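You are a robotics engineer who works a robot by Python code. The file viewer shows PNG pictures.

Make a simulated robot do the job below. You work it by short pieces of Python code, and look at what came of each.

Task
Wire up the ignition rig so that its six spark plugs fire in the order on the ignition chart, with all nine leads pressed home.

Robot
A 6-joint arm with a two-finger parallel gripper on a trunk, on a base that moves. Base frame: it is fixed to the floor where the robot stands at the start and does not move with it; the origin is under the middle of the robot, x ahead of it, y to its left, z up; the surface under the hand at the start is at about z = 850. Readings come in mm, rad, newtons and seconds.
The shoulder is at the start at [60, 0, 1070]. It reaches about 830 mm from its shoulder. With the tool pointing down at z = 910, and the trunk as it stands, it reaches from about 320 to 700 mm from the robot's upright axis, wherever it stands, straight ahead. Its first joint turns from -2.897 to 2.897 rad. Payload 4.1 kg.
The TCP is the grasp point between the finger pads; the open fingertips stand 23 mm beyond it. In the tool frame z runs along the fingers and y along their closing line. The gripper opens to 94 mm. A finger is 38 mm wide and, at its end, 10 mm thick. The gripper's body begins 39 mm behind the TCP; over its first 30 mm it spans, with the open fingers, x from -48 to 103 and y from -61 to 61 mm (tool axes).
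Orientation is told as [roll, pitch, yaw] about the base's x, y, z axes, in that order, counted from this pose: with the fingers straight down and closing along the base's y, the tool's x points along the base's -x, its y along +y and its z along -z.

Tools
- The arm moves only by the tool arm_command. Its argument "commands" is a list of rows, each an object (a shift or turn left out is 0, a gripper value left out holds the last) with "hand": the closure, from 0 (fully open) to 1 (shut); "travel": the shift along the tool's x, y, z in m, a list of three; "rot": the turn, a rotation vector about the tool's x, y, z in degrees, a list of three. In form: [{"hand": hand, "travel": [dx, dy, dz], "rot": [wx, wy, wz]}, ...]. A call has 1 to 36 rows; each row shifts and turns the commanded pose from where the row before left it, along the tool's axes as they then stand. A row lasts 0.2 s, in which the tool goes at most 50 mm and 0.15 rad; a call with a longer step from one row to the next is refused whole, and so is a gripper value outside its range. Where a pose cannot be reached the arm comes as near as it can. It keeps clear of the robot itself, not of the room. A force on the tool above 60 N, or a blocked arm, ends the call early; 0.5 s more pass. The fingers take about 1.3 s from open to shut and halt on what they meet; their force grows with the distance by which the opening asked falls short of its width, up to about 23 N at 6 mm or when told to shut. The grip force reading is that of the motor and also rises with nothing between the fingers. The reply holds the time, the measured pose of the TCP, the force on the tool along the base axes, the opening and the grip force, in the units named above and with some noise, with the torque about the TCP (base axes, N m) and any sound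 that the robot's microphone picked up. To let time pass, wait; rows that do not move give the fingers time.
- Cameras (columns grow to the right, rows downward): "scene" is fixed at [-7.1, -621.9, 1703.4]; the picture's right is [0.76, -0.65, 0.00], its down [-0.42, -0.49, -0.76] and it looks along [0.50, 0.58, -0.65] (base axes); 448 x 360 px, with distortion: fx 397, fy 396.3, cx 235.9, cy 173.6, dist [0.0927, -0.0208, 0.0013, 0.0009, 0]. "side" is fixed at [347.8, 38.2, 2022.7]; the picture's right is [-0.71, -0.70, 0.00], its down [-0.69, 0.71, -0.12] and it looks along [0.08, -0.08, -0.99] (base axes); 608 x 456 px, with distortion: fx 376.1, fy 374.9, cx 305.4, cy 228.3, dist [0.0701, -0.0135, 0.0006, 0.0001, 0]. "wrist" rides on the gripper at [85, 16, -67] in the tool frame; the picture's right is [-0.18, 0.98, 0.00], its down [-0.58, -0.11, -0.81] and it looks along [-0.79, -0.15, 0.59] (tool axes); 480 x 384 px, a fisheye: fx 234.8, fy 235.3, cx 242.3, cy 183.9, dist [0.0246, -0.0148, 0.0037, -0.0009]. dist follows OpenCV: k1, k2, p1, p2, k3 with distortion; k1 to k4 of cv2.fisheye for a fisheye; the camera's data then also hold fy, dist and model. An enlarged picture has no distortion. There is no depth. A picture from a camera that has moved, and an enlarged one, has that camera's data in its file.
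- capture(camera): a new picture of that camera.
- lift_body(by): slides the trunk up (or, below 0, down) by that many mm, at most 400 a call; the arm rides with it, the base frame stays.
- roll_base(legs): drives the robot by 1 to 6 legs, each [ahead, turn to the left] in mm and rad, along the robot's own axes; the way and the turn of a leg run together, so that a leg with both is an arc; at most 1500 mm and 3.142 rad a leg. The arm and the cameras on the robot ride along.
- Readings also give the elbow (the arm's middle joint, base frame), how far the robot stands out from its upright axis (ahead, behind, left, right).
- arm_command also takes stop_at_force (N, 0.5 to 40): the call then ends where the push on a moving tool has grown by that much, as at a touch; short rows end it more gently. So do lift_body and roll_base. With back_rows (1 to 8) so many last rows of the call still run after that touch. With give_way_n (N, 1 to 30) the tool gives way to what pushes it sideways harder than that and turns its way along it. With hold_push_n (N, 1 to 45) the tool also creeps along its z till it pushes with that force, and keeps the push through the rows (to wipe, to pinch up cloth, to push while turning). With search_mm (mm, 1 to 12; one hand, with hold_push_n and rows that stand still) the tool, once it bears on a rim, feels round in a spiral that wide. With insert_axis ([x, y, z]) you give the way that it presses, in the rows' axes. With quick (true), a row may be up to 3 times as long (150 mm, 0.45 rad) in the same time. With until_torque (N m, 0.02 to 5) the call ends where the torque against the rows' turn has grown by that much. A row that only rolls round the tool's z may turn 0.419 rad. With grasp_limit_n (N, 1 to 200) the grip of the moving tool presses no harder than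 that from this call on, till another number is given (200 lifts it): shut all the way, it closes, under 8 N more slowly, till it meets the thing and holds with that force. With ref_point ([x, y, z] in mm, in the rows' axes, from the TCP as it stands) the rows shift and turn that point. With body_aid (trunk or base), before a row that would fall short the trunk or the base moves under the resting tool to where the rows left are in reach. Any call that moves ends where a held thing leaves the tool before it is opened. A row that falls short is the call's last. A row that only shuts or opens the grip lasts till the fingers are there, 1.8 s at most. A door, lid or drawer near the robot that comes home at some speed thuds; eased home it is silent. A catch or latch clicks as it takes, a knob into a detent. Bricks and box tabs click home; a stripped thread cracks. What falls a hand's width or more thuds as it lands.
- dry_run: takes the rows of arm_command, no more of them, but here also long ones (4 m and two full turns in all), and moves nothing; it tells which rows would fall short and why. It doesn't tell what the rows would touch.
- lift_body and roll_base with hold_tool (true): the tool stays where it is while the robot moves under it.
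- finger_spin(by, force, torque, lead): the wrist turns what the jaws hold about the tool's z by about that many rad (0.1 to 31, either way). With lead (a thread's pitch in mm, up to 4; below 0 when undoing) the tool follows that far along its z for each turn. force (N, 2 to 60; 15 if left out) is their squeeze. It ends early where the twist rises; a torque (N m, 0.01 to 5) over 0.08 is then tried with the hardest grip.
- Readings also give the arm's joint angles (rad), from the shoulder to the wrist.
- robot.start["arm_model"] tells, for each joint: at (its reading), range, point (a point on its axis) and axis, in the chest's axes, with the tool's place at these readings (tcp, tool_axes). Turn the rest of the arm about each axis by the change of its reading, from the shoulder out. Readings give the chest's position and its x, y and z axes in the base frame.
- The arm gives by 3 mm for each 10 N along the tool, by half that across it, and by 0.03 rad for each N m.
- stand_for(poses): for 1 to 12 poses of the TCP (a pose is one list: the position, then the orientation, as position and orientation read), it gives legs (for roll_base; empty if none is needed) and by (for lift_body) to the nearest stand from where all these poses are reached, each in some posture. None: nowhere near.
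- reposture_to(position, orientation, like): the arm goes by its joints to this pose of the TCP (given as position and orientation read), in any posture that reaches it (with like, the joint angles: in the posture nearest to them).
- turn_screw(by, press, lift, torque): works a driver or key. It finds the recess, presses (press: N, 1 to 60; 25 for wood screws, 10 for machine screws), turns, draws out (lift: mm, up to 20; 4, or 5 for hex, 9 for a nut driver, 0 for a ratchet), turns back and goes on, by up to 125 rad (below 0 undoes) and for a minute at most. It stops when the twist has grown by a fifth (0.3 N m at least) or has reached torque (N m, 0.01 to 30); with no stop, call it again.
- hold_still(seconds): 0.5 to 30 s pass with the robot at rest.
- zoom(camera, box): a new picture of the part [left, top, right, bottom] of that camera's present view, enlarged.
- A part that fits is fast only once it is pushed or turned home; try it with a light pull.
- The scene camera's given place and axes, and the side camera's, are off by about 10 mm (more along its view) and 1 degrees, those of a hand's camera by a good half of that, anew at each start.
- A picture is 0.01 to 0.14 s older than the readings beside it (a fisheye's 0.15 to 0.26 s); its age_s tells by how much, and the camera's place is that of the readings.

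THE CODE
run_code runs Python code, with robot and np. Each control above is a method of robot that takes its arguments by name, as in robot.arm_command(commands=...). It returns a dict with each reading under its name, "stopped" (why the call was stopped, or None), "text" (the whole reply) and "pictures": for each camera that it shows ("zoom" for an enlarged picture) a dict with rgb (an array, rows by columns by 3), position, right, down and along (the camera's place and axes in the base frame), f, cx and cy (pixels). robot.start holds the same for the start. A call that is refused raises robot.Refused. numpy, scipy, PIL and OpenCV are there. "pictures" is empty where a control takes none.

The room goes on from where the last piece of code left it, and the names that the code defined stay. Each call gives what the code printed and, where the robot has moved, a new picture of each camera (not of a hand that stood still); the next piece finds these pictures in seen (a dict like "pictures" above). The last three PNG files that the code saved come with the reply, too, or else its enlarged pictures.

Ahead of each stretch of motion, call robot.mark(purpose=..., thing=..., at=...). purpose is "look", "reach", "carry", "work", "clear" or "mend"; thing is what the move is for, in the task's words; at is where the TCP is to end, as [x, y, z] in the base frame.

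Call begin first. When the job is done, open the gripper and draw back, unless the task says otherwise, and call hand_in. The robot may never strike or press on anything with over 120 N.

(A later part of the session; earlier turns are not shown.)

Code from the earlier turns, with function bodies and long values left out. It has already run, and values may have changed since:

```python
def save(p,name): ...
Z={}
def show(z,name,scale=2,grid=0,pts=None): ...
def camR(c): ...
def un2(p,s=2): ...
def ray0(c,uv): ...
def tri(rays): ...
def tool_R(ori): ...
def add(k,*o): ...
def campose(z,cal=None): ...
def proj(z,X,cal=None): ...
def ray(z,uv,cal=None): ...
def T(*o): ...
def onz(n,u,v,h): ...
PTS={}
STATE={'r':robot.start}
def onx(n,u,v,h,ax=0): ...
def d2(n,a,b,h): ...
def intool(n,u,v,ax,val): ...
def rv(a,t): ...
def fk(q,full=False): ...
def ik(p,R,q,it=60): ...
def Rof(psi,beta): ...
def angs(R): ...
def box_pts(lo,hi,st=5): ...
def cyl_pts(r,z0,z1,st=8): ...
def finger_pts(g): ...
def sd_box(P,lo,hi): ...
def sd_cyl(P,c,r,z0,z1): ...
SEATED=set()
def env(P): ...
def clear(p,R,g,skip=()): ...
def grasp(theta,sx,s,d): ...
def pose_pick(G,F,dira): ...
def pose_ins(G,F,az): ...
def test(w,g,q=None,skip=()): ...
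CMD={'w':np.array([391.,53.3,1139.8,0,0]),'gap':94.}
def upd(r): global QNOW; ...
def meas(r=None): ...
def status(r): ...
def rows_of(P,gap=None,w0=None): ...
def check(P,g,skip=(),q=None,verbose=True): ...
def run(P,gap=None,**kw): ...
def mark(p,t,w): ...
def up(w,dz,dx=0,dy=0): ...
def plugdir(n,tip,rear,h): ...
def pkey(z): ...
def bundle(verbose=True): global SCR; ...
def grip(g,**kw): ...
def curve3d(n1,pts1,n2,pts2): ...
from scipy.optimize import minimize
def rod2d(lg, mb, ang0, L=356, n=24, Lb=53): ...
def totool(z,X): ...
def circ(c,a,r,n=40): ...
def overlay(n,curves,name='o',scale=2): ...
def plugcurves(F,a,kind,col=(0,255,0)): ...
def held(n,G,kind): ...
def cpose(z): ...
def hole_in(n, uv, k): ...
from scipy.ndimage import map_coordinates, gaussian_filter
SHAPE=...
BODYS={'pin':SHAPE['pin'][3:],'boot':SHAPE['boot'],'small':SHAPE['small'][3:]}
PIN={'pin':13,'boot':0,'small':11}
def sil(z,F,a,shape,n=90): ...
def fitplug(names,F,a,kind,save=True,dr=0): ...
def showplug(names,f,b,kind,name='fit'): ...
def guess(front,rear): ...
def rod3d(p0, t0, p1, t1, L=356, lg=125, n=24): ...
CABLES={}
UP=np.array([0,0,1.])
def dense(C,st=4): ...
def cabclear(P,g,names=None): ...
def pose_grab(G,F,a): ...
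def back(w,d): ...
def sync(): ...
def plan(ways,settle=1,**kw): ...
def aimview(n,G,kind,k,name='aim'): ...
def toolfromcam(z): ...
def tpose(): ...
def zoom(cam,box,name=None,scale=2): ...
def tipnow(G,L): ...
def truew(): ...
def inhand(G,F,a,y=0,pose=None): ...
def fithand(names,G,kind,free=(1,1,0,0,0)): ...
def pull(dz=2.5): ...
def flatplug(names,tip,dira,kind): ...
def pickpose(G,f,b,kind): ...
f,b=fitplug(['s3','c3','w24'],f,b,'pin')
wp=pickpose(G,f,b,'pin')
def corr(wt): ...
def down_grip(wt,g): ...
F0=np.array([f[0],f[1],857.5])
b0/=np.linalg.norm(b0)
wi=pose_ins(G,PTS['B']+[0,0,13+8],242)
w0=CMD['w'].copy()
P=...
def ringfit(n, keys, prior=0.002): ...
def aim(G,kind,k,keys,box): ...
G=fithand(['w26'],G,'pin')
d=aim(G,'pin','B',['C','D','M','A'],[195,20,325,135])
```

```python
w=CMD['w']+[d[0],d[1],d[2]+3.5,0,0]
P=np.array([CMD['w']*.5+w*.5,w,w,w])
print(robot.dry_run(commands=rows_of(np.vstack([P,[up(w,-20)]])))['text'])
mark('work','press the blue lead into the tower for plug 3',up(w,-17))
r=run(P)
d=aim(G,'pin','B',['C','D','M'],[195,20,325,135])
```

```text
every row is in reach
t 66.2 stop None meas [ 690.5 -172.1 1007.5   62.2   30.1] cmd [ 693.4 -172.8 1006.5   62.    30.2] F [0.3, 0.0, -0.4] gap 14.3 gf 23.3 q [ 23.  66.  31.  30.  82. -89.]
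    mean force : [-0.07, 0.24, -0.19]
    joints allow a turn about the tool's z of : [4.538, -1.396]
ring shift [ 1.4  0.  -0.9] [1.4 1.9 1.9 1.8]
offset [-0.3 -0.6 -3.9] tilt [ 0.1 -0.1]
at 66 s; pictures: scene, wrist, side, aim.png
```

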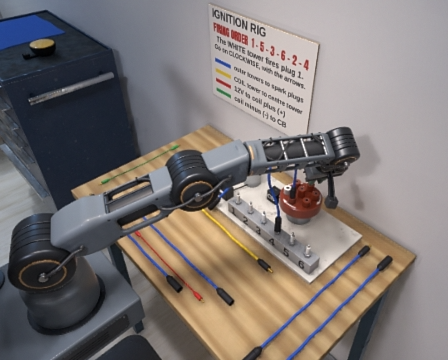

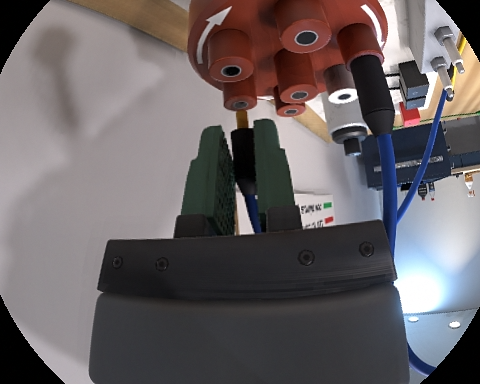

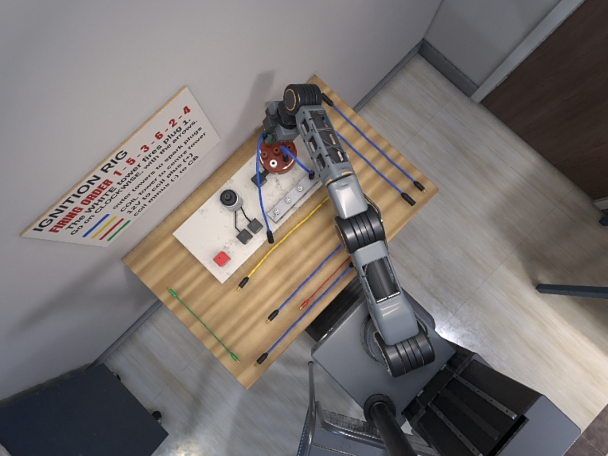

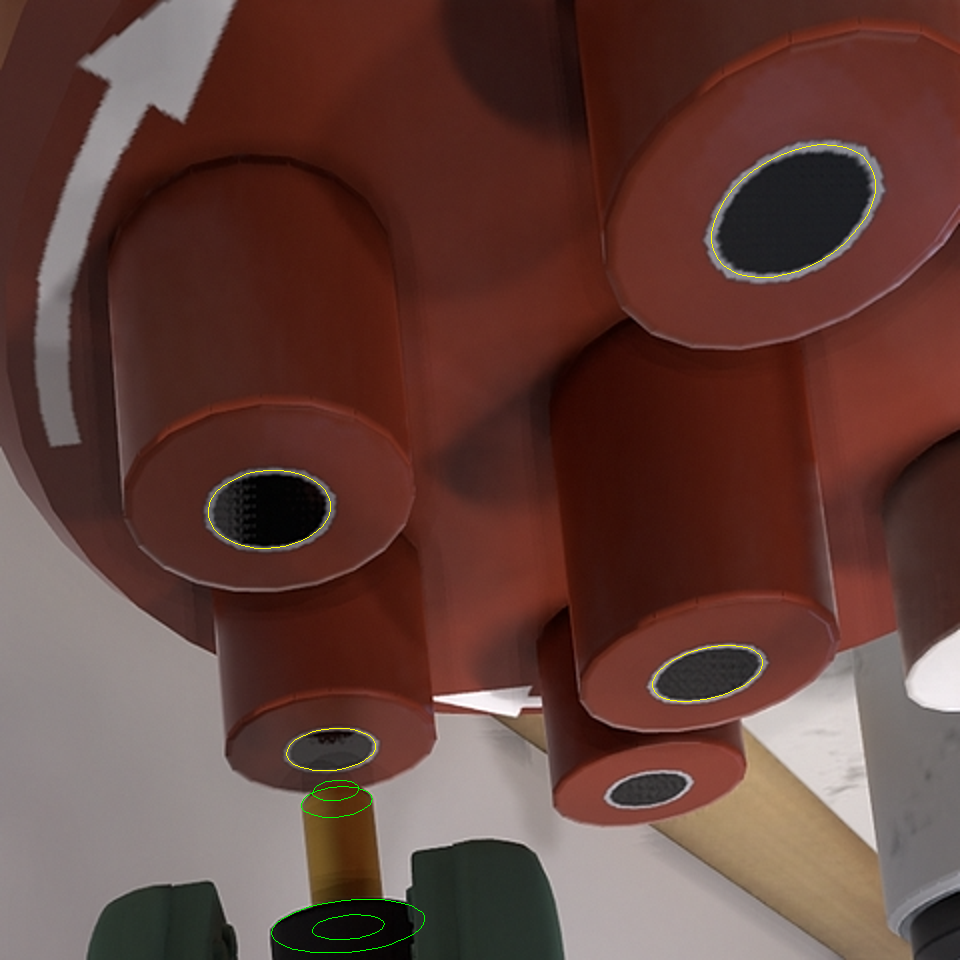

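```python
def press(d,depth,over=6.5,lim=20,step=2.5):
    w=CMD['w']+[d[0],d[1],0,0,0]; tot=-d[2]+depth+over; n=int(np.ceil(tot/step))
    P=np.array([up(w,-tot*(i+1)/n) for i in range(n)]+[up(w,-tot)]*2); z0=tpose()[0][2]
    r=run(P,stop_at_force=lim); print('went %.1f of %.1f'%(z0-tpose()[0][2],-d[2]+depth)); return r
r=press(d,14)
zoom('wrist',[205,90,285,165],'w27')
```

```text
t 72.7 stop None meas [ 687.5 -172.7  990.2   62.3   30.7] cmd [ 693.1 -173.5  982.1   62.    30.2] F [-0.3, -0.8, 11.4] gap 14.3 gf 23.6 q [ 23.  66.  33.  31.  79. -91.]
    mean force : [-2.03, -0.08, 10.5]
    joints allow a turn about the tool's z of : [4.538, -1.396]
    heard : snap
went 16.9 of 17.9
at 73 s; pictures: scene, wrist, side, w27.png
```

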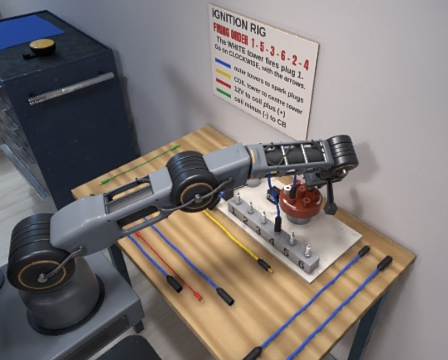

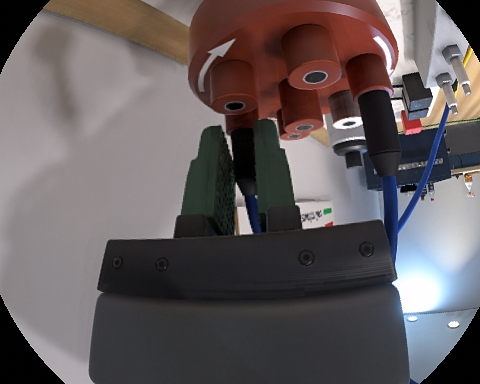

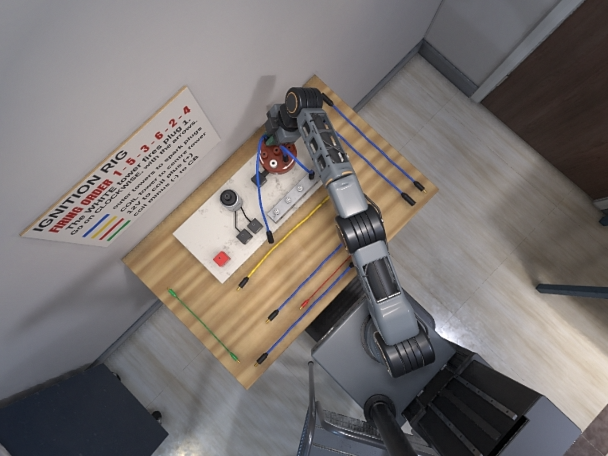

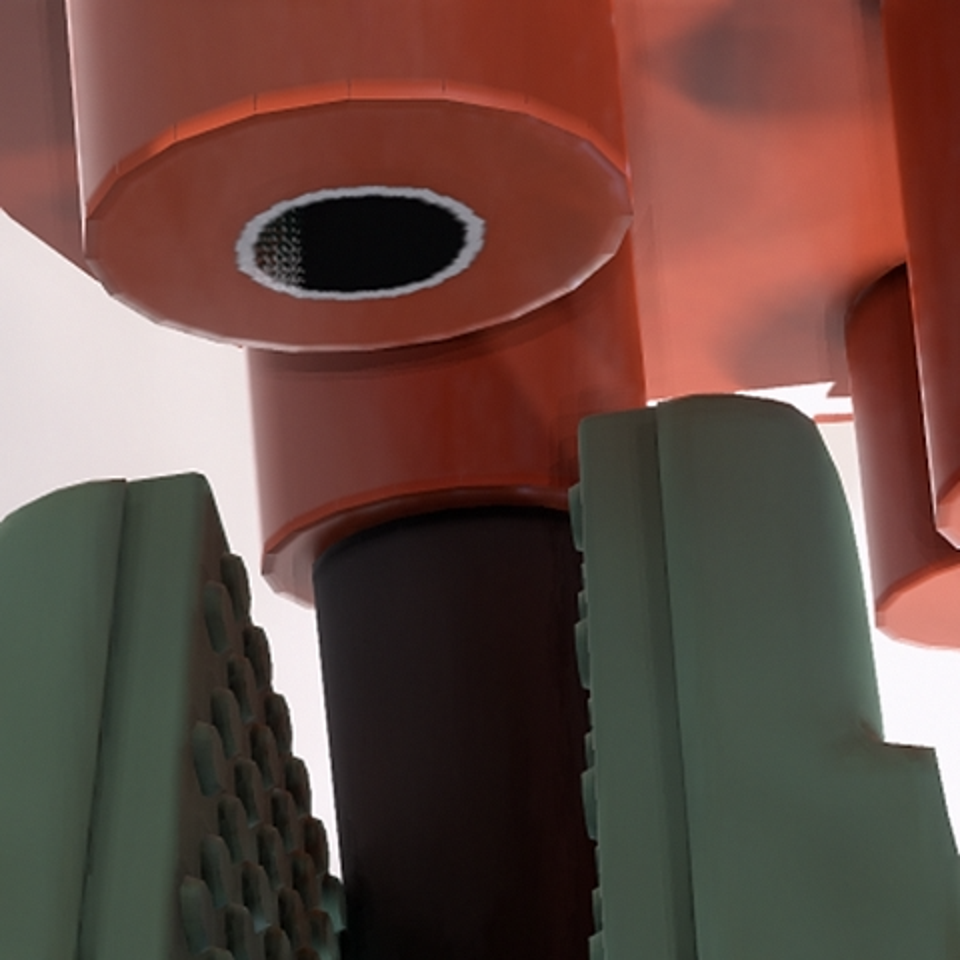

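```python
pull(); SEATED.add('B')
def around(cam,X,name,half=45,scale=2):
    z=seen[cam] if cam!='wrist' else robot.capture(camera='wrist')['pictures']['wrist']
    z=dict(z); z['cam']=cam; p,R=campose(z); q=(np.array(X,float)-p)@R
    if cam=='wrist':
        th=np.arctan2(np.hypot(q[0],q[1]),q[2]); k=z['dist']; td=th*(1+k[0]*th**2+k[1]*th**4+k[2]*th**6+k[3]*th**8); s=td/np.hypot(q[0],q[1]); u,v=z['cx']+z['f']*s*q[0],z['cy']+z['f']*s*q[1]
    else:
        x,y=q[:2]/q[2]; r2=x*x+y*y; k=z['dist']; s=1+k[0]*r2+k[1]*r2*r2; u,v=z['cx']+z['f']*x*s,z['cy']+z['f']*y*s
    H,W=z['rgb'].shape[:2]; hw=max(half*z['f']/np.linalg.norm(q),W/12); hh=hw*H/W
    u=np.clip(u,hw,W-hw); v=np.clip(v,hh,H-hh)
    return zoom(cam,[u-hw,v-hh,u+hw,v+hh],name,scale)
around('side',(490,0,880),'s13'); around('scene',(490,0,880),'c15')
```

```text
t 73.5 stop None meas [ 688.5 -172.7  991.3   62.3   29.9] cmd [ 693.1 -173.5  993.    62.    30.2] F [-3.0, -0.3, -5.9] gap 14.3 gf 22.7 q [ 23.  67.  31.  30.  81. -90.]
    mean force : [-3.75, -0.34, -5.43]
    joints allow a turn about the tool's z of : [4.538, -1.396]
rose by -0.3
at 74 s; pictures: scene, wrist, side, s13.png, c15.png
```

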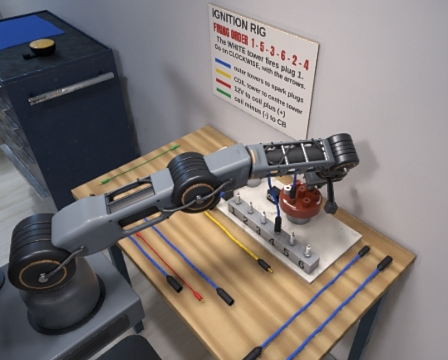

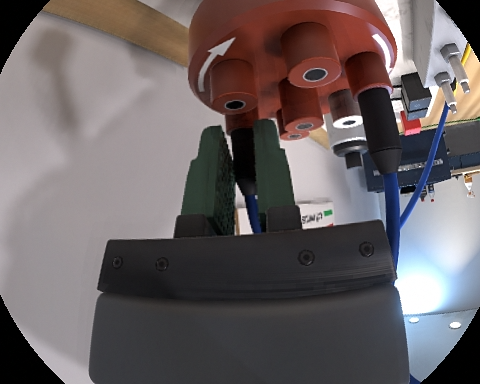

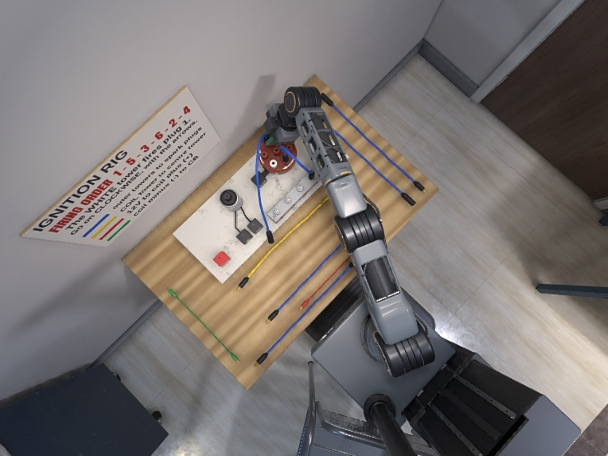

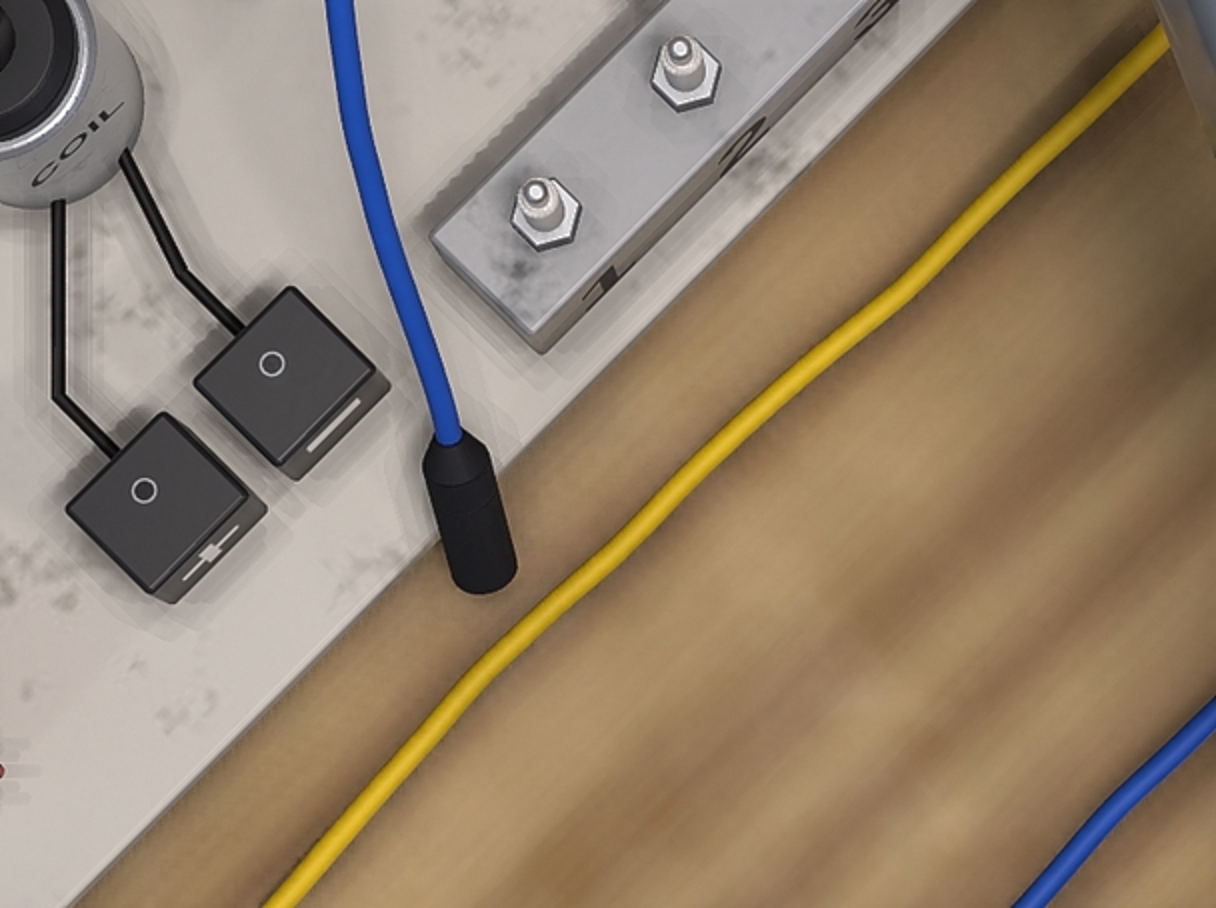

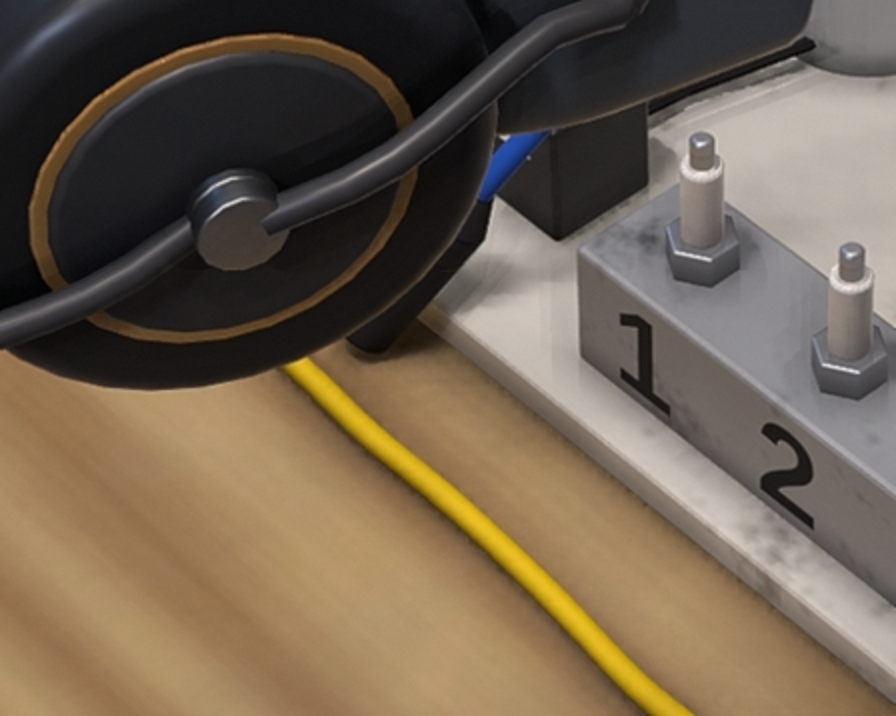

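```python
f,a=guess([('s13',484,567),('c15',372,330)],[('s13',449,437),('c15',482,195)])
Fb,ab=fitplug(['s13','c15'],f,a,'boot')
CABLES['B']=rod3d(PTS['B']+38*UP,UP,Fb-52*ab,-ab)
G=grasp(38,1,26,11); G['F'][1]=-.3
wg=pose_grab(G,Fb,ab); print(wg); w0=CMD['w'].copy()
P=plan([up(back(w0,35),8,3,-3),[675,-190,1120,58,15],[590,-120,1175,25,5],[490,0,1070,-20,0],back(wg,40)],vmax=36)
check(P[2:],24); cabclear(P,26); check([wg],32)
for az in (160,170,180): print(az,test(pose_ins(G,PTS['P3']-[0,0,31],az),17,skip=('P3',)))
```

```text
guess len 51.3 [0.9 0.9] [0.4 0.4]
F [495.8  43.7 855. ] dir 144.8 dip 54.1 moved [-1.2  0.6  1.9 -0.5 -0.4] score 1.19
[499.5  41.4 891.9 -35.2   2.1]
rows 20 ikerr 0.114 limit margin [140.  48.  12. 137.  13.  88.] max dq 19 min|q6| 42 qend [ -6.  28. 109.  -2.  42.  43.] clear [(19.3, 'finger', 'MI', 18), (19.3, 'finger', 'MI', 19), (27.9, 'finger', 'MI', 17)]
E [17, 20, 23, 32, 40, 26, 20, 27, 27, 34, 51, 69, 80, 90, 108, 127, 142, 154, 161, 164, 167, 167]
B [1, 5, 17, 38, 61, 75, 84, 92, 98, 102, 101, 99, 97, 95, 90, 79, 64, 47, 30, 19, 15, 15]
rows 1 ikerr 0.000 limit margin [158.  85.  38. 162.  78. 129.] max dq 0 min|q6| 37 qend [ -6.  33. 109.  -2.  37.  43.] clear [(8.7, 'finger', 'board', 0)]
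160 ([13, 23, 123, 43, -6, -38], np.float64(0.0), [(9.6, 'finger', 'rail'), (19.0, 'finger', 'P2'), (21.3, 'finger', 'P4'), (36.0, 'body', 'P4')])
170 ([17, 23, 123, 138, 6, -143], np.float64(0.0), [(9.6, 'finger', 'rail'), (21.6, 'finger', 'P4'), (22.5, 'finger', 'P2'), (29.6, 'body', 'P4')])
180 ([20, 24, 122, 102, 12, -118], np.float64(0.0), [(9.6, 'finger', 'rail'), (19.9, 'finger', 'P4'), (24.3, 'body', 'P4'), (25.5, 'finger', 'P2')])
at 74 s; pictures: fit.png
```

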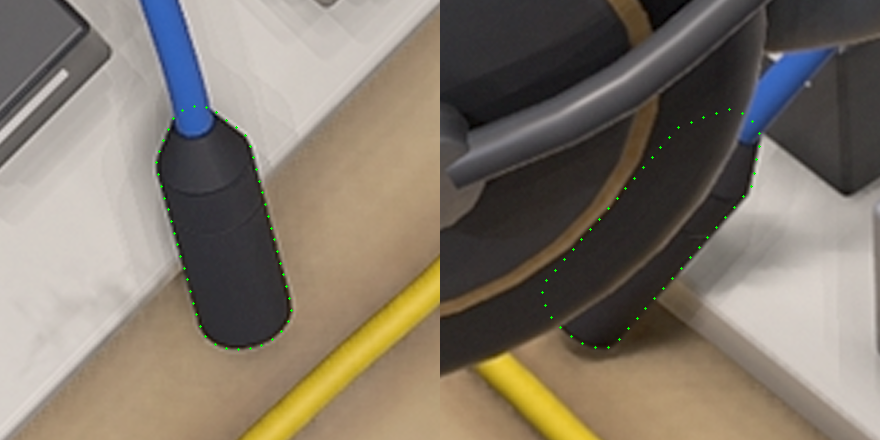

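```python
G=grasp(35,1,27,11); G['F'][1]=-.3
wg=pose_grab(G,Fb,ab); print(wg)
P=plan([up(back(w0,32),0,-3,0),[640,-232,1038,45,22],[520,-255,1040,15,14],[445,-120,1020,-15,6],[470,20,975,-32,0],back(wg,40)],vmax=40)
c=check(P[2:],24); cabclear(P,26); check([wg],32)
if c['ok']:
    mark('clear','blue lead, pin end',back(w0,35)); grip(22)
    mark('reach','blue lead, boot (for plug 3)',wg)
    r=run(P,gap=[22]*4+[32]*(len(P)-4))
    zoom('wrist',[180,50,310,180],'w28',0); around('scene',Fb,'c16',scale=0)
    Fb,ab=fitplug(['w28','c16','s13'],Fb,ab,'boot')
```

```text
[500.9  40.4 893.7 -35.2  -0.9]
rows 19 ikerr 0.000 limit margin [132.  60.  30. 137.  36.  86.] max dq 12 min|q6| 45 qend [ -5.  29. 106.   1.  45.  40.] clear [(17.9, 'finger', 'MI', 17), (17.9, 'finger', 'MI', 18), (30.2, 'finger', 'MI', 16)]
E [14, 13, 18, 24, 29, 26, 20, 15, 10, 7, 10, 19, 36, 61, 86, 113, 140, 155, 156, 156, 156]
B [3, 12, 37, 55, 73, 97, 123, 148, 161, 163, 157, 146, 132, 114, 95, 72, 54, 35, 19, 13, 13]
rows 1 ikerr 0.000 limit margin [159.  84.  40. 163.  75. 132.] max dq 0 min|q6| 40 qend [ -5.  34. 107.   1.  40.  40.] clear [(9.6, 'finger', 'MI', 0)]
t 74.7 stop None meas [ 688.5 -172.7  991.2   62.3   29.9] cmd [ 693.1 -173.5  993.    62.    30.2] F [-0.8, 0.7, 0.2] gap 21.9 gf 0.1 q [ 23.  67.  31.  30.  81. -90.]
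    mean force : [0.08, -0.02, -0.45]
    joints allow a turn about the tool's z of : [4.538, -1.396]
t 79.2 stop None meas [498.1  37.8 936.4 -34.8  -0.9] cmd [501.5  40.  933.7 -35.2  -0.9] F [-0.1, -0.2, -0.2] gap 31.6 gf 0.1 q [ -5.  28. 107.   1.  45.  39.]
    joints allow a turn about the tool's z of : [2.269, -3.665]
F [495.7  43.7 854.5] dir 144.8 dip 53.9 moved [-0.   0.  -0.6 -0.1 -0. ] score 1.95
at 79 s; pictures: scene, wrist, side, fit.png
```

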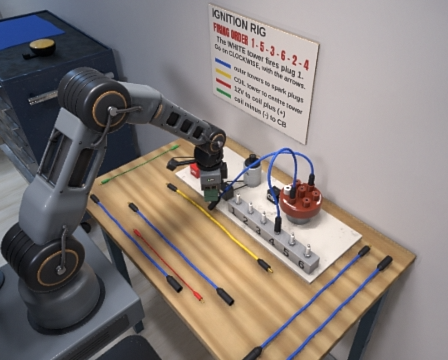

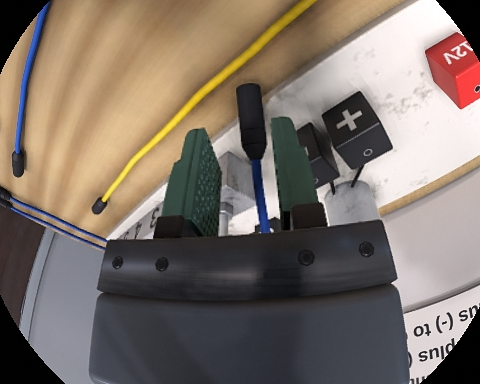

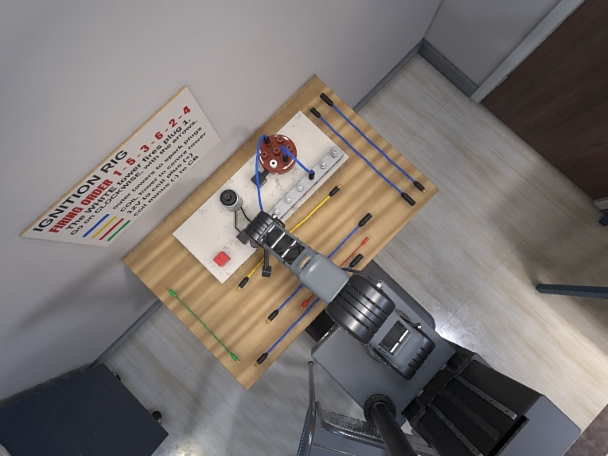

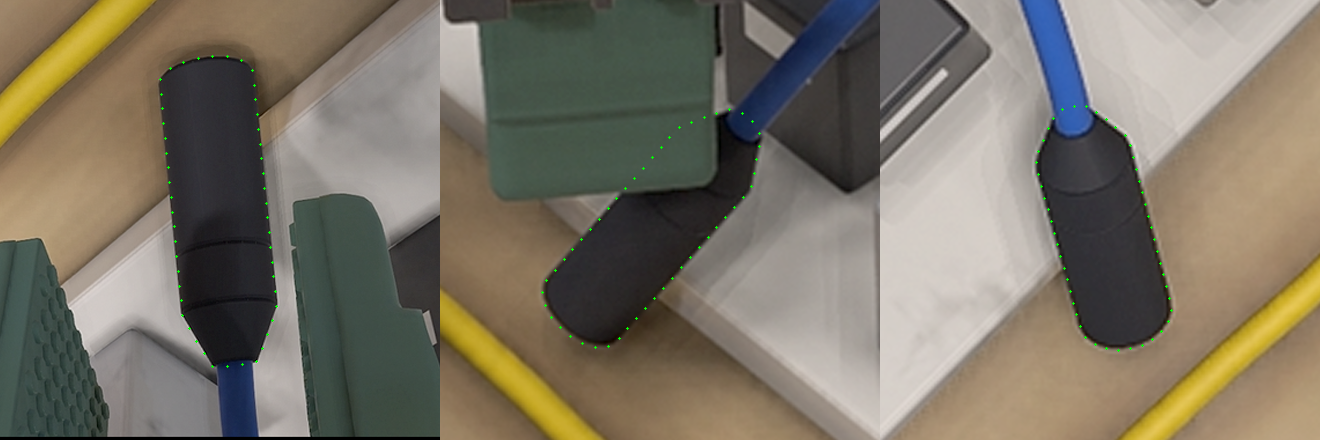

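```python
wg=pose_grab(G,Fb,ab); down_grip(wg,28)
G=inhand(G,Fb,ab); zoom('wrist',[190,80,310,220],'w29',0); G=fithand(['w29'],G,'boot'); overlay('w29',held('w29',G,'boot'),'o1')
wi=pose_ins(G,PTS['P3']+[0,0,8],195); w0=CMD['w'].copy()
P=plan([up(w0,50,-3,-3),[492,-55,1002,-3,20],up(wi,8,-10,8)+[0,0,0,0,-2],wi],vmax=30,settle=2)
c=check(P[1:],17); cabclear(P,17,['E'])
if c['ok'] and STATE['r']['finger_gap']>15.5:
    mark('carry','blue lead, boot to spark plug 3',wi)
    r=run(P)
    zoom('wrist',[190,60,290,160],'w30',0); G=fithand(['w30'],G,'boot'); aimview('w30',G,'boot','P3'); print(PTS['P3']-tipnow(G,0))
```

```text
t 80.8 stop None meas [501.1  41.3 893.8 -34.8  -0.9] cmd [505.5  42.4 892.2 -35.2  -1.1] F [0.2, 0.2, 0.7] gap 27.7 gf 0.1 q [ -5.  34. 107.   1.  40.  39.]
    joints allow a turn about the tool's z of : [2.269, -3.665]
t 81.6 stop None meas [501.   41.3 893.8 -34.8  -0.9] cmd [505.5  42.4 892.2 -35.2  -1.1] F [-0.6, -0.1, -0.1] gap 17.0 gf 23.0 q [ -5.  34. 107.   1.  40.  39.]
    mean force : [-0.26, -0.2, -0.13]
    joints allow a turn about the tool's z of : [2.269, -3.665]
off plane y -0.0, 0.2 deg
in hand F [ 5.2  0.  37.7] theta 35.2
in hand F [ 5.4 -0.1 38. ] theta 35.2 moved [-0.1  0.3]
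rows 14 ikerr 0.000 limit margin [140.  87.  26. 106.  68.  83.] max dq 25 min|q6| 23 qend [ 24.  21. 117.  58.  25. -89.] clear [(14.0, 'finger', 'MI', 0), (19.9, 'finger', 'P3', 11), (19.9, 'finger', 'P3', 12)]
E [160, 157, 153, 146, 130, 115, 99, 82, 62, 41, 16, 0, 0, 0, 0]
t 84.7 stop None meas [ 521.3 -133.8  981.8   14.8   35.4] cmd [ 524.8 -134.4  981.    15.    35.2] F [0.0, 0.7, -0.1] gap 17.0 gf 22.6 q [ 24.  20. 117.  59.  25. -89.]
    mean force : [0.24, -0.37, -0.14]
    joints allow a turn about the tool's z of : [4.538, -1.396]
in hand F [ 5.3 -0.2 37.9] theta 35.2 moved [-0.2 -0.1]
[ 4.3  1.3 -7.6]
at 85 s; pictures: scene, wrist, side, o1.png, aim.png
```

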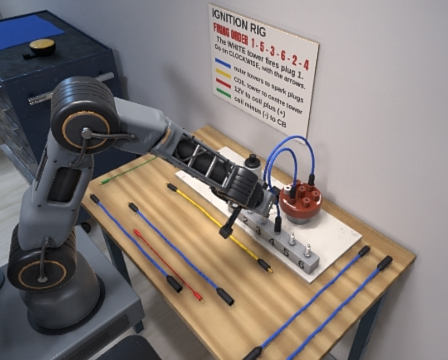

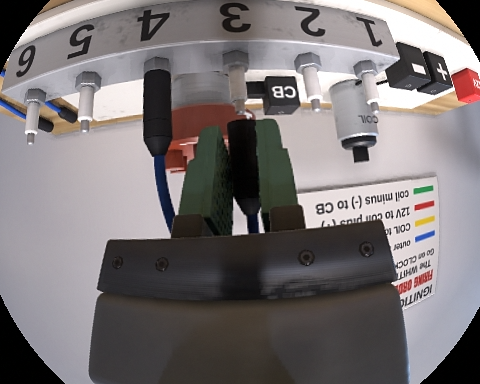

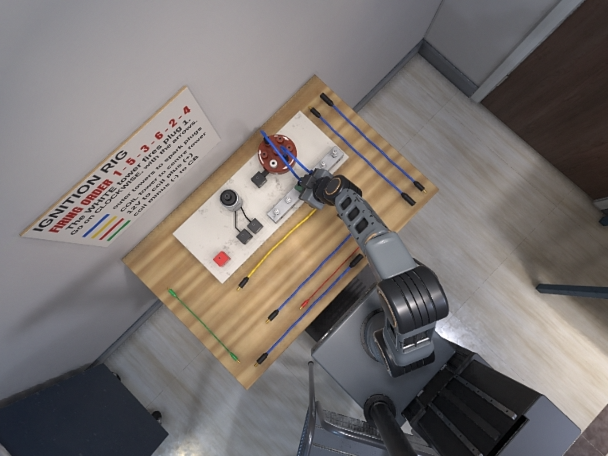

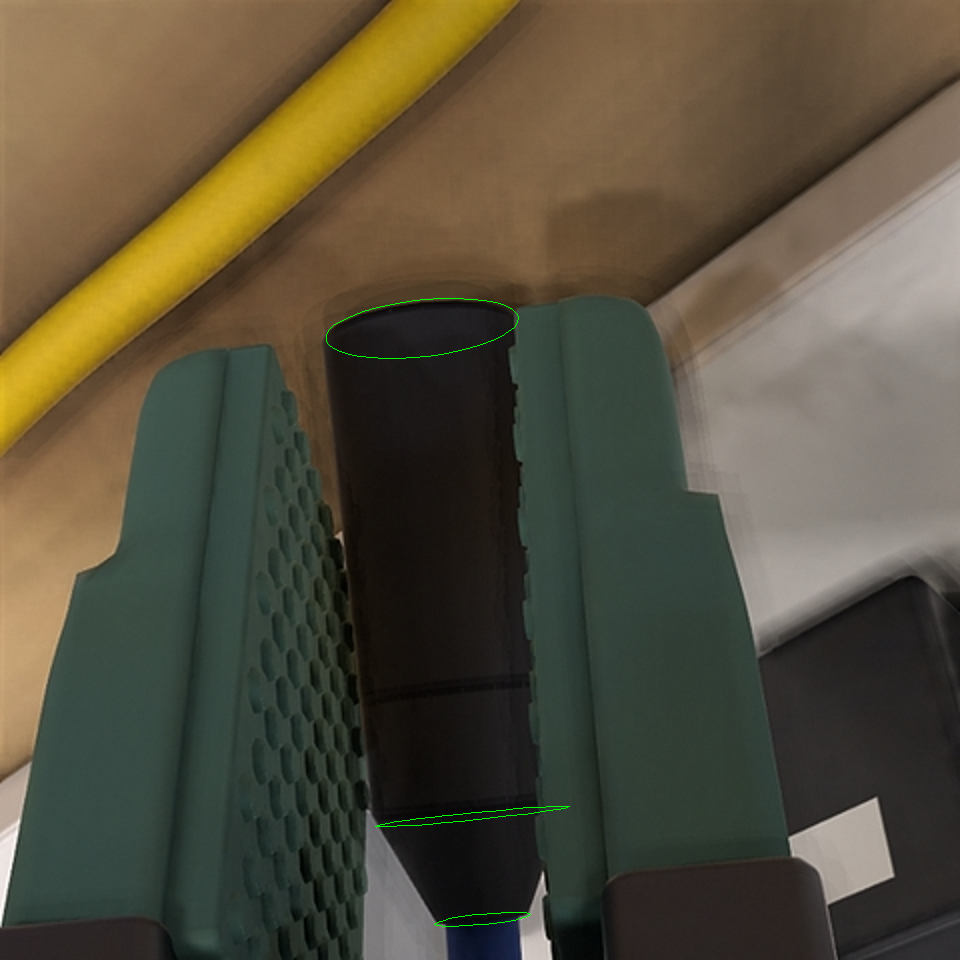

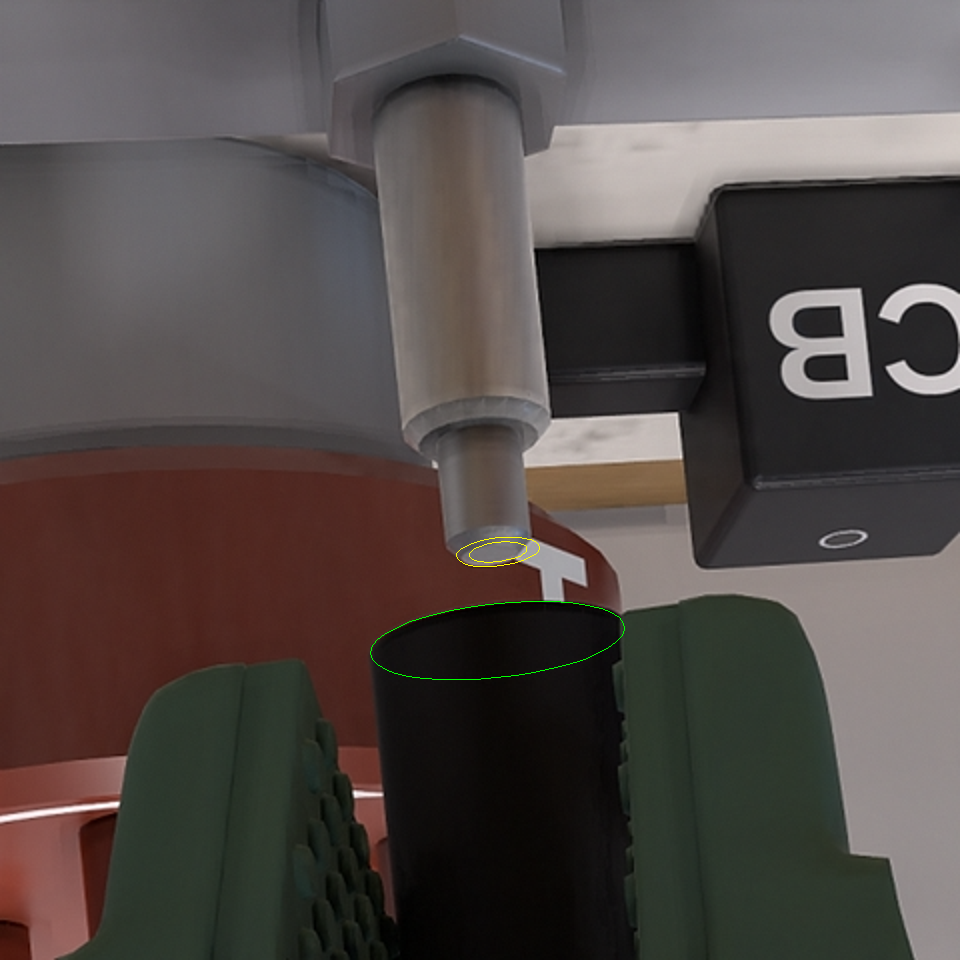

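```python
POST=[[(-.7,2.0),(.5,3),(7,3)],[(8,4.0),(9.5,5),(29,5)]]
def postfit(n,keys):
    z=Z[n]; ims=[gaussian_filter(np.sqrt(z['rgb'][...,c].astype(float)),.6) for c in range(3)]
    def score(x,w=1.2,det=False):
        s=[]
        for k in keys:
            t=0
            for sh in POST:
                p,nn=sil(z,PTS[k]+x,-UP,sh,40); d=0
                for im in ims: d=d+(map_coordinates(im,(p+w*nn).T[::-1],order=1,mode='nearest')-map_coordinates(im,(p-w*nn).T[::-1],order=1,mode='nearest'))**2
                t+=np.tanh(np.sqrt(d)/4).mean()
            s.append(t)
        return s if det else -np.mean(s)+.002*(x@x)
    best=None
    for x0 in [np.zeros(3),np.array([0,1,0.]),np.array([0,-1,0.])]:
        x=x0
        for w,st in [(2.5,.8),(1,.4)]:
            s=minimize(score,x,args=(w,),method='Nelder-Mead',options=dict(initial_simplex=np.vstack([x,x+st*np.eye(3)]),xatol=.04,fatol=2e-4,maxfev=120)); x=s.x
        if best is None or s.fun<best.fun: best=s
    print('post shift',best.x,np.round(score(best.x,1,True),1)); return best.x
def aimb(G,k,keys,box=(120,40,360,170)):
    zoom('wrist',box,'wa',0); x=postfit('wa',[k]+keys); z=Z['wa']; F=z['tp']+z['tR']@G['F']; a=z['tR']@G['a']
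    overlay('wa',plugcurves(F,a,'boot')+[(circ(PTS[j]+x-UP*s,UP,r),(255,255,0)) for j in [k]+keys for sh in POST for s,r in sh[1:]],'aim')
    d=PTS[k]+x-F; print('offset',d,'tilt',np.degrees(a[:2])); return d
d=aimb(G,'P3',['P2','P1','P5'],(60,40,400,170))
```

```text
post shift [-0.3 -0.9 -1. ] [0.9 1.1 1.  1.1]
offset [ 4.1  0.4 -8.6] tilt [0.1 0. ]
at 85 s; pictures: aim.png
```

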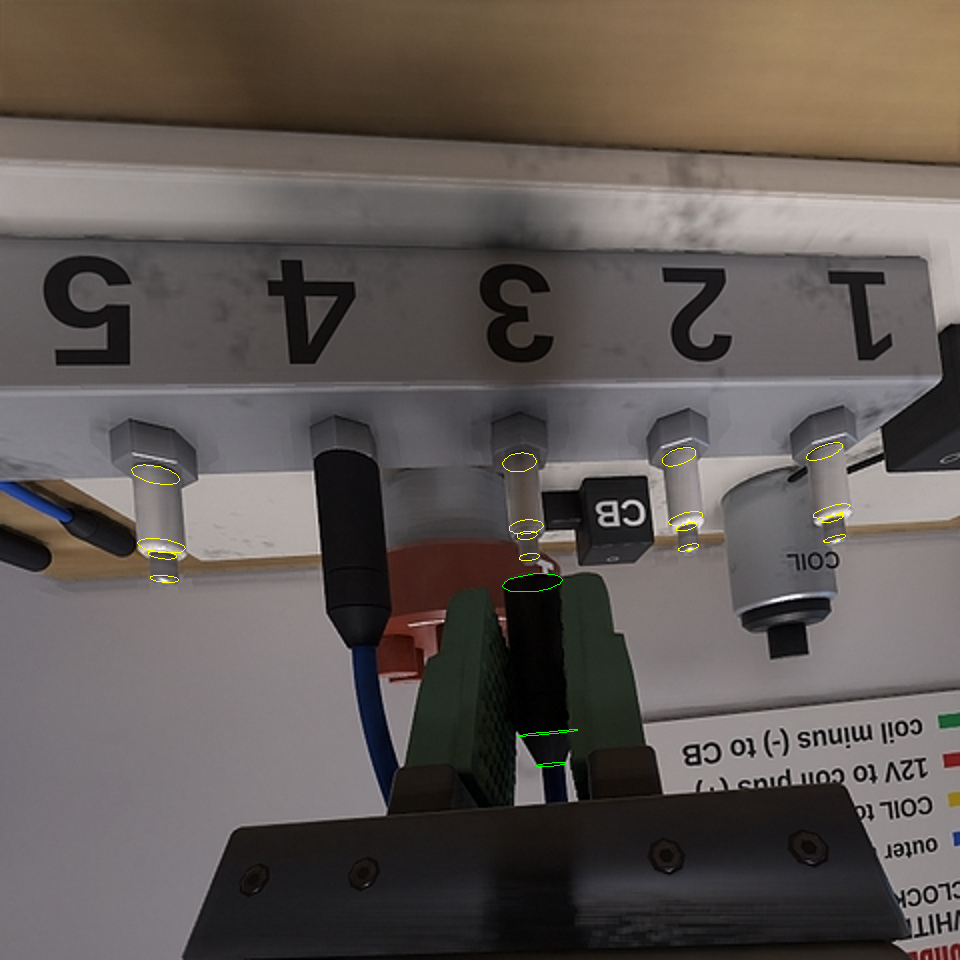

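```python
def press(d,depth,over=6.5,lim=20,step=3):
    w=CMD['w']+[d[0],d[1],0,0,0]; tot=-d[2]+depth+over; z=[]
    if np.hypot(d[0],d[1])>1: z=[1,2.5]
    s=z[-1] if z else 0; n=int(np.ceil((tot-s)/step)); z+=[s+(tot-s)*(i+1)/n for i in range(n)]+[tot]*2
    P=np.array([up(w,-v) for v in z]); z0=tpose()[0][2]
    r=run(P,stop_at_force=lim); print('went %.1f of %.1f'%(z0-tpose()[0][2],-d[2]+depth)); return r
mark('work','press the boot onto spark plug 3',up(CMD['w'],d[2]-30,d[0],d[1]))
r=press(d,30.5,step=3.5)
zoom('wrist',[205,85,285,160],'w31')
if r.get('heard'): pull(); SEATED.add('P3')
```

```text
t 88.3 stop None meas [ 526.  -132.9  943.4   15.4   36. ] cmd [ 528.9 -133.9  935.5   15.    35.2] F [1.4, 0.6, 12.8] gap 17.0 gf 23.0 q [  24.   26.  117.   72.   23. -104.]
    mean force : [1.83, 0.03, 13.02]
    joints allow a turn about the tool's z of : [4.712, -1.222]
    heard : snap
went 38.7 of 39.1
t 89.2 stop None meas [ 526.5 -132.8  943.8   15.3   34.9] cmd [ 528.9 -133.9  946.2   15.    35.2] F [2.0, -1.5, -8.2] gap 17.0 gf 22.9 q [  23.   26.  117.   69.   23. -101.]
    mean force : [2.66, -1.31, -8.75]
    joints allow a turn about the tool's z of : [4.712, -1.222]
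rose by 0.2
at 89 s; pictures: scene, wrist, side, w31.png
```

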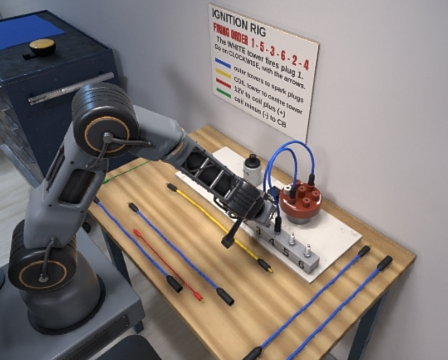

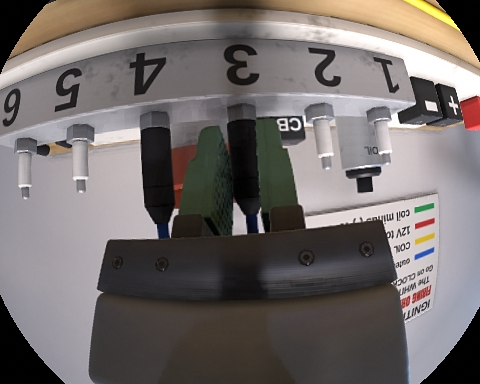

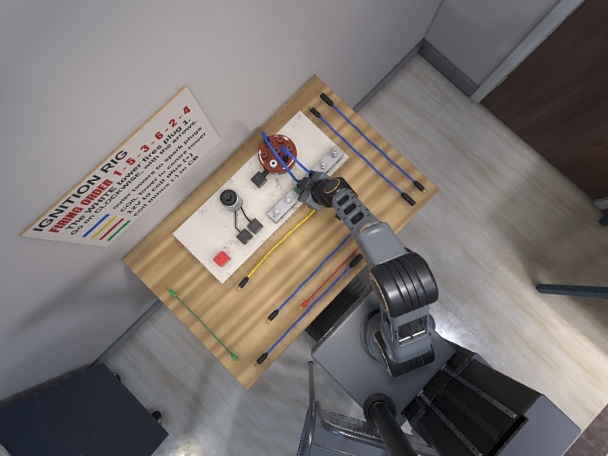

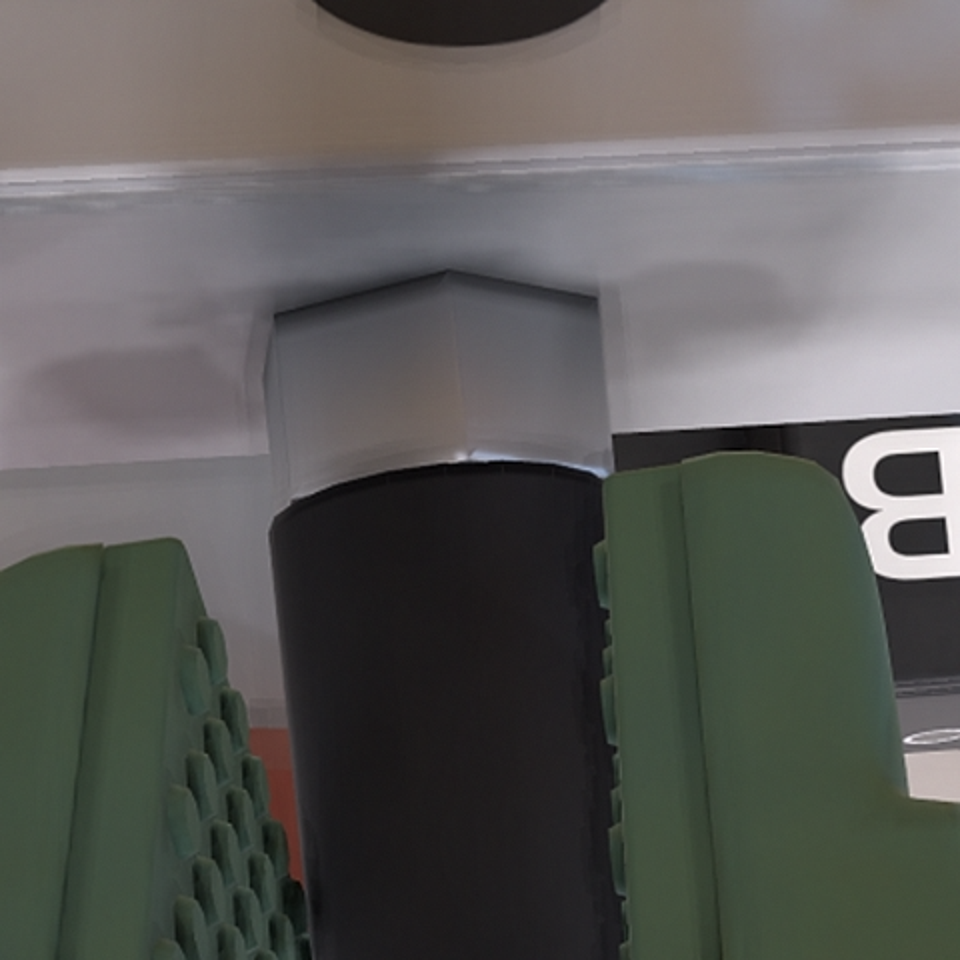

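```python
CABLES['B']=rod3d(PTS['B']+38*UP,UP,PTS['P3']+21*UP,UP)
def sync():
    t=truew(); CMD['w']=t
def pull(dz=1.5):
    m=meas(); w=CMD['w'].copy(); t0=tpose()[0].copy(); w[2]=m[2]+.3
    r=run(np.array([up(w,-1),up(w,dz),up(w,dz),up(w,dz)])); print('rose by %.1f'%(tpose()[0][2]-t0[2]))
around('side',PTS['b4L'],'s14',scale=0); around('scene',PTS['b4L'],'c17',scale=0)
f,b=flatplug(['s14','c17'],PTS['b4L'],90,'pin')
G=grasp(30,1,21,7.2); G['F'][1]=-.3; wp=pickpose(G,f,b,'pin'); print(wp)
mark('clear','blue lead, boot',back(CMD['w'],40)); grip(25); sync(); w0=CMD['w'].copy()
P=plan([back(w0,40),[430,20,1020,-25,0],[300,250,970,-80,-48],up(wp,25)],vmax=42)
c=check(P[2:],24); cabclear(P,25); check([wp],28,q=c['q'])
if c['ok']:
    mark('reach','blue lead, pin end (for plug 5)',wp)
    r=run(P,gap=[25]*4+[28]*(len(P)-4))
    zoom('wrist',[180,80,310,220],'w32',0); f,b=fitplug(['s14','c17','w32'],f,b,'pin'); wp=pickpose(G,f,b,'pin'); print(wp,truew())
```

```text
F [269.2 323.2 858.9] dir 89.6 dip -5.4 moved [ 0.2  1.6 -0.4 -0.5 -1.7] score 0.96
[269.3 291.8 878.3 -90.4 -60. ]
t 90.8 stop None meas [ 526.5 -132.7  943.8   15.2   34.9] cmd [ 528.9 -133.9  946.2   15.    35.2] F [-0.7, 0.6, 0.0] gap 24.9 gf 0.1 q [  23.   26.  117.   69.   23. -101.]
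    mean force : [0.16, -0.28, -0.28]
    joints allow a turn about the tool's z of : [4.712, -1.222]
rows 22 ikerr 0.000 limit margin [130.  89.   1.  43.  54.  99.] max dq 28 min|q6| 23 qend [-34.  29. 146. 121.  57.   5.] clear [(25.3, 'finger', 'table', 20), (25.3, 'finger', 'table', 21), (27.1, 'finger', 'P3', 0)]
E [0, 6, 24, 45, 66, 87, 108, 130, 153, 177, 196, 206, 216, 225, 236, 246, 257, 270, 286, 303, 324, 341, 349, 349]
B [9, 13, 24, 36, 53, 72, 89, 107, 126, 145, 166, 186, 197, 204, 213, 221, 232, 244, 259, 276, 294, 308, 316, 316]
rows 1 ikerr 0.000 limit margin [130.  83.   3.  40.  55. 171.] max dq 0 min|q6| 60 qend [-34.  35. 144. 124.  60.   1.] clear [(0.3, 'finger', 'table', 0)]
t 96.1 stop None meas [270.6 292.8 907.4 -90.5 -59.8] cmd [269.3 291.8 903.3 -90.4 -60. ] F [0.3, 0.1, -0.2] gap 28.0 gf 0.0 q [-34.  28. 146. 121.  56.   6.]
    joints allow a turn about the tool's z of : [2.793, -2.094]
F [269.  323.  857.1] dir 90.0 dip -0.5 moved [-0.1 -0.3 -0.2  0.5  1.6] score 1.19
[269.3 291.6 878.3 -90.  -60. ] [268.7 293.6 906.2 -90.5 -59.9]
at 96 s; pictures: scene, wrist, side, fit.png
```

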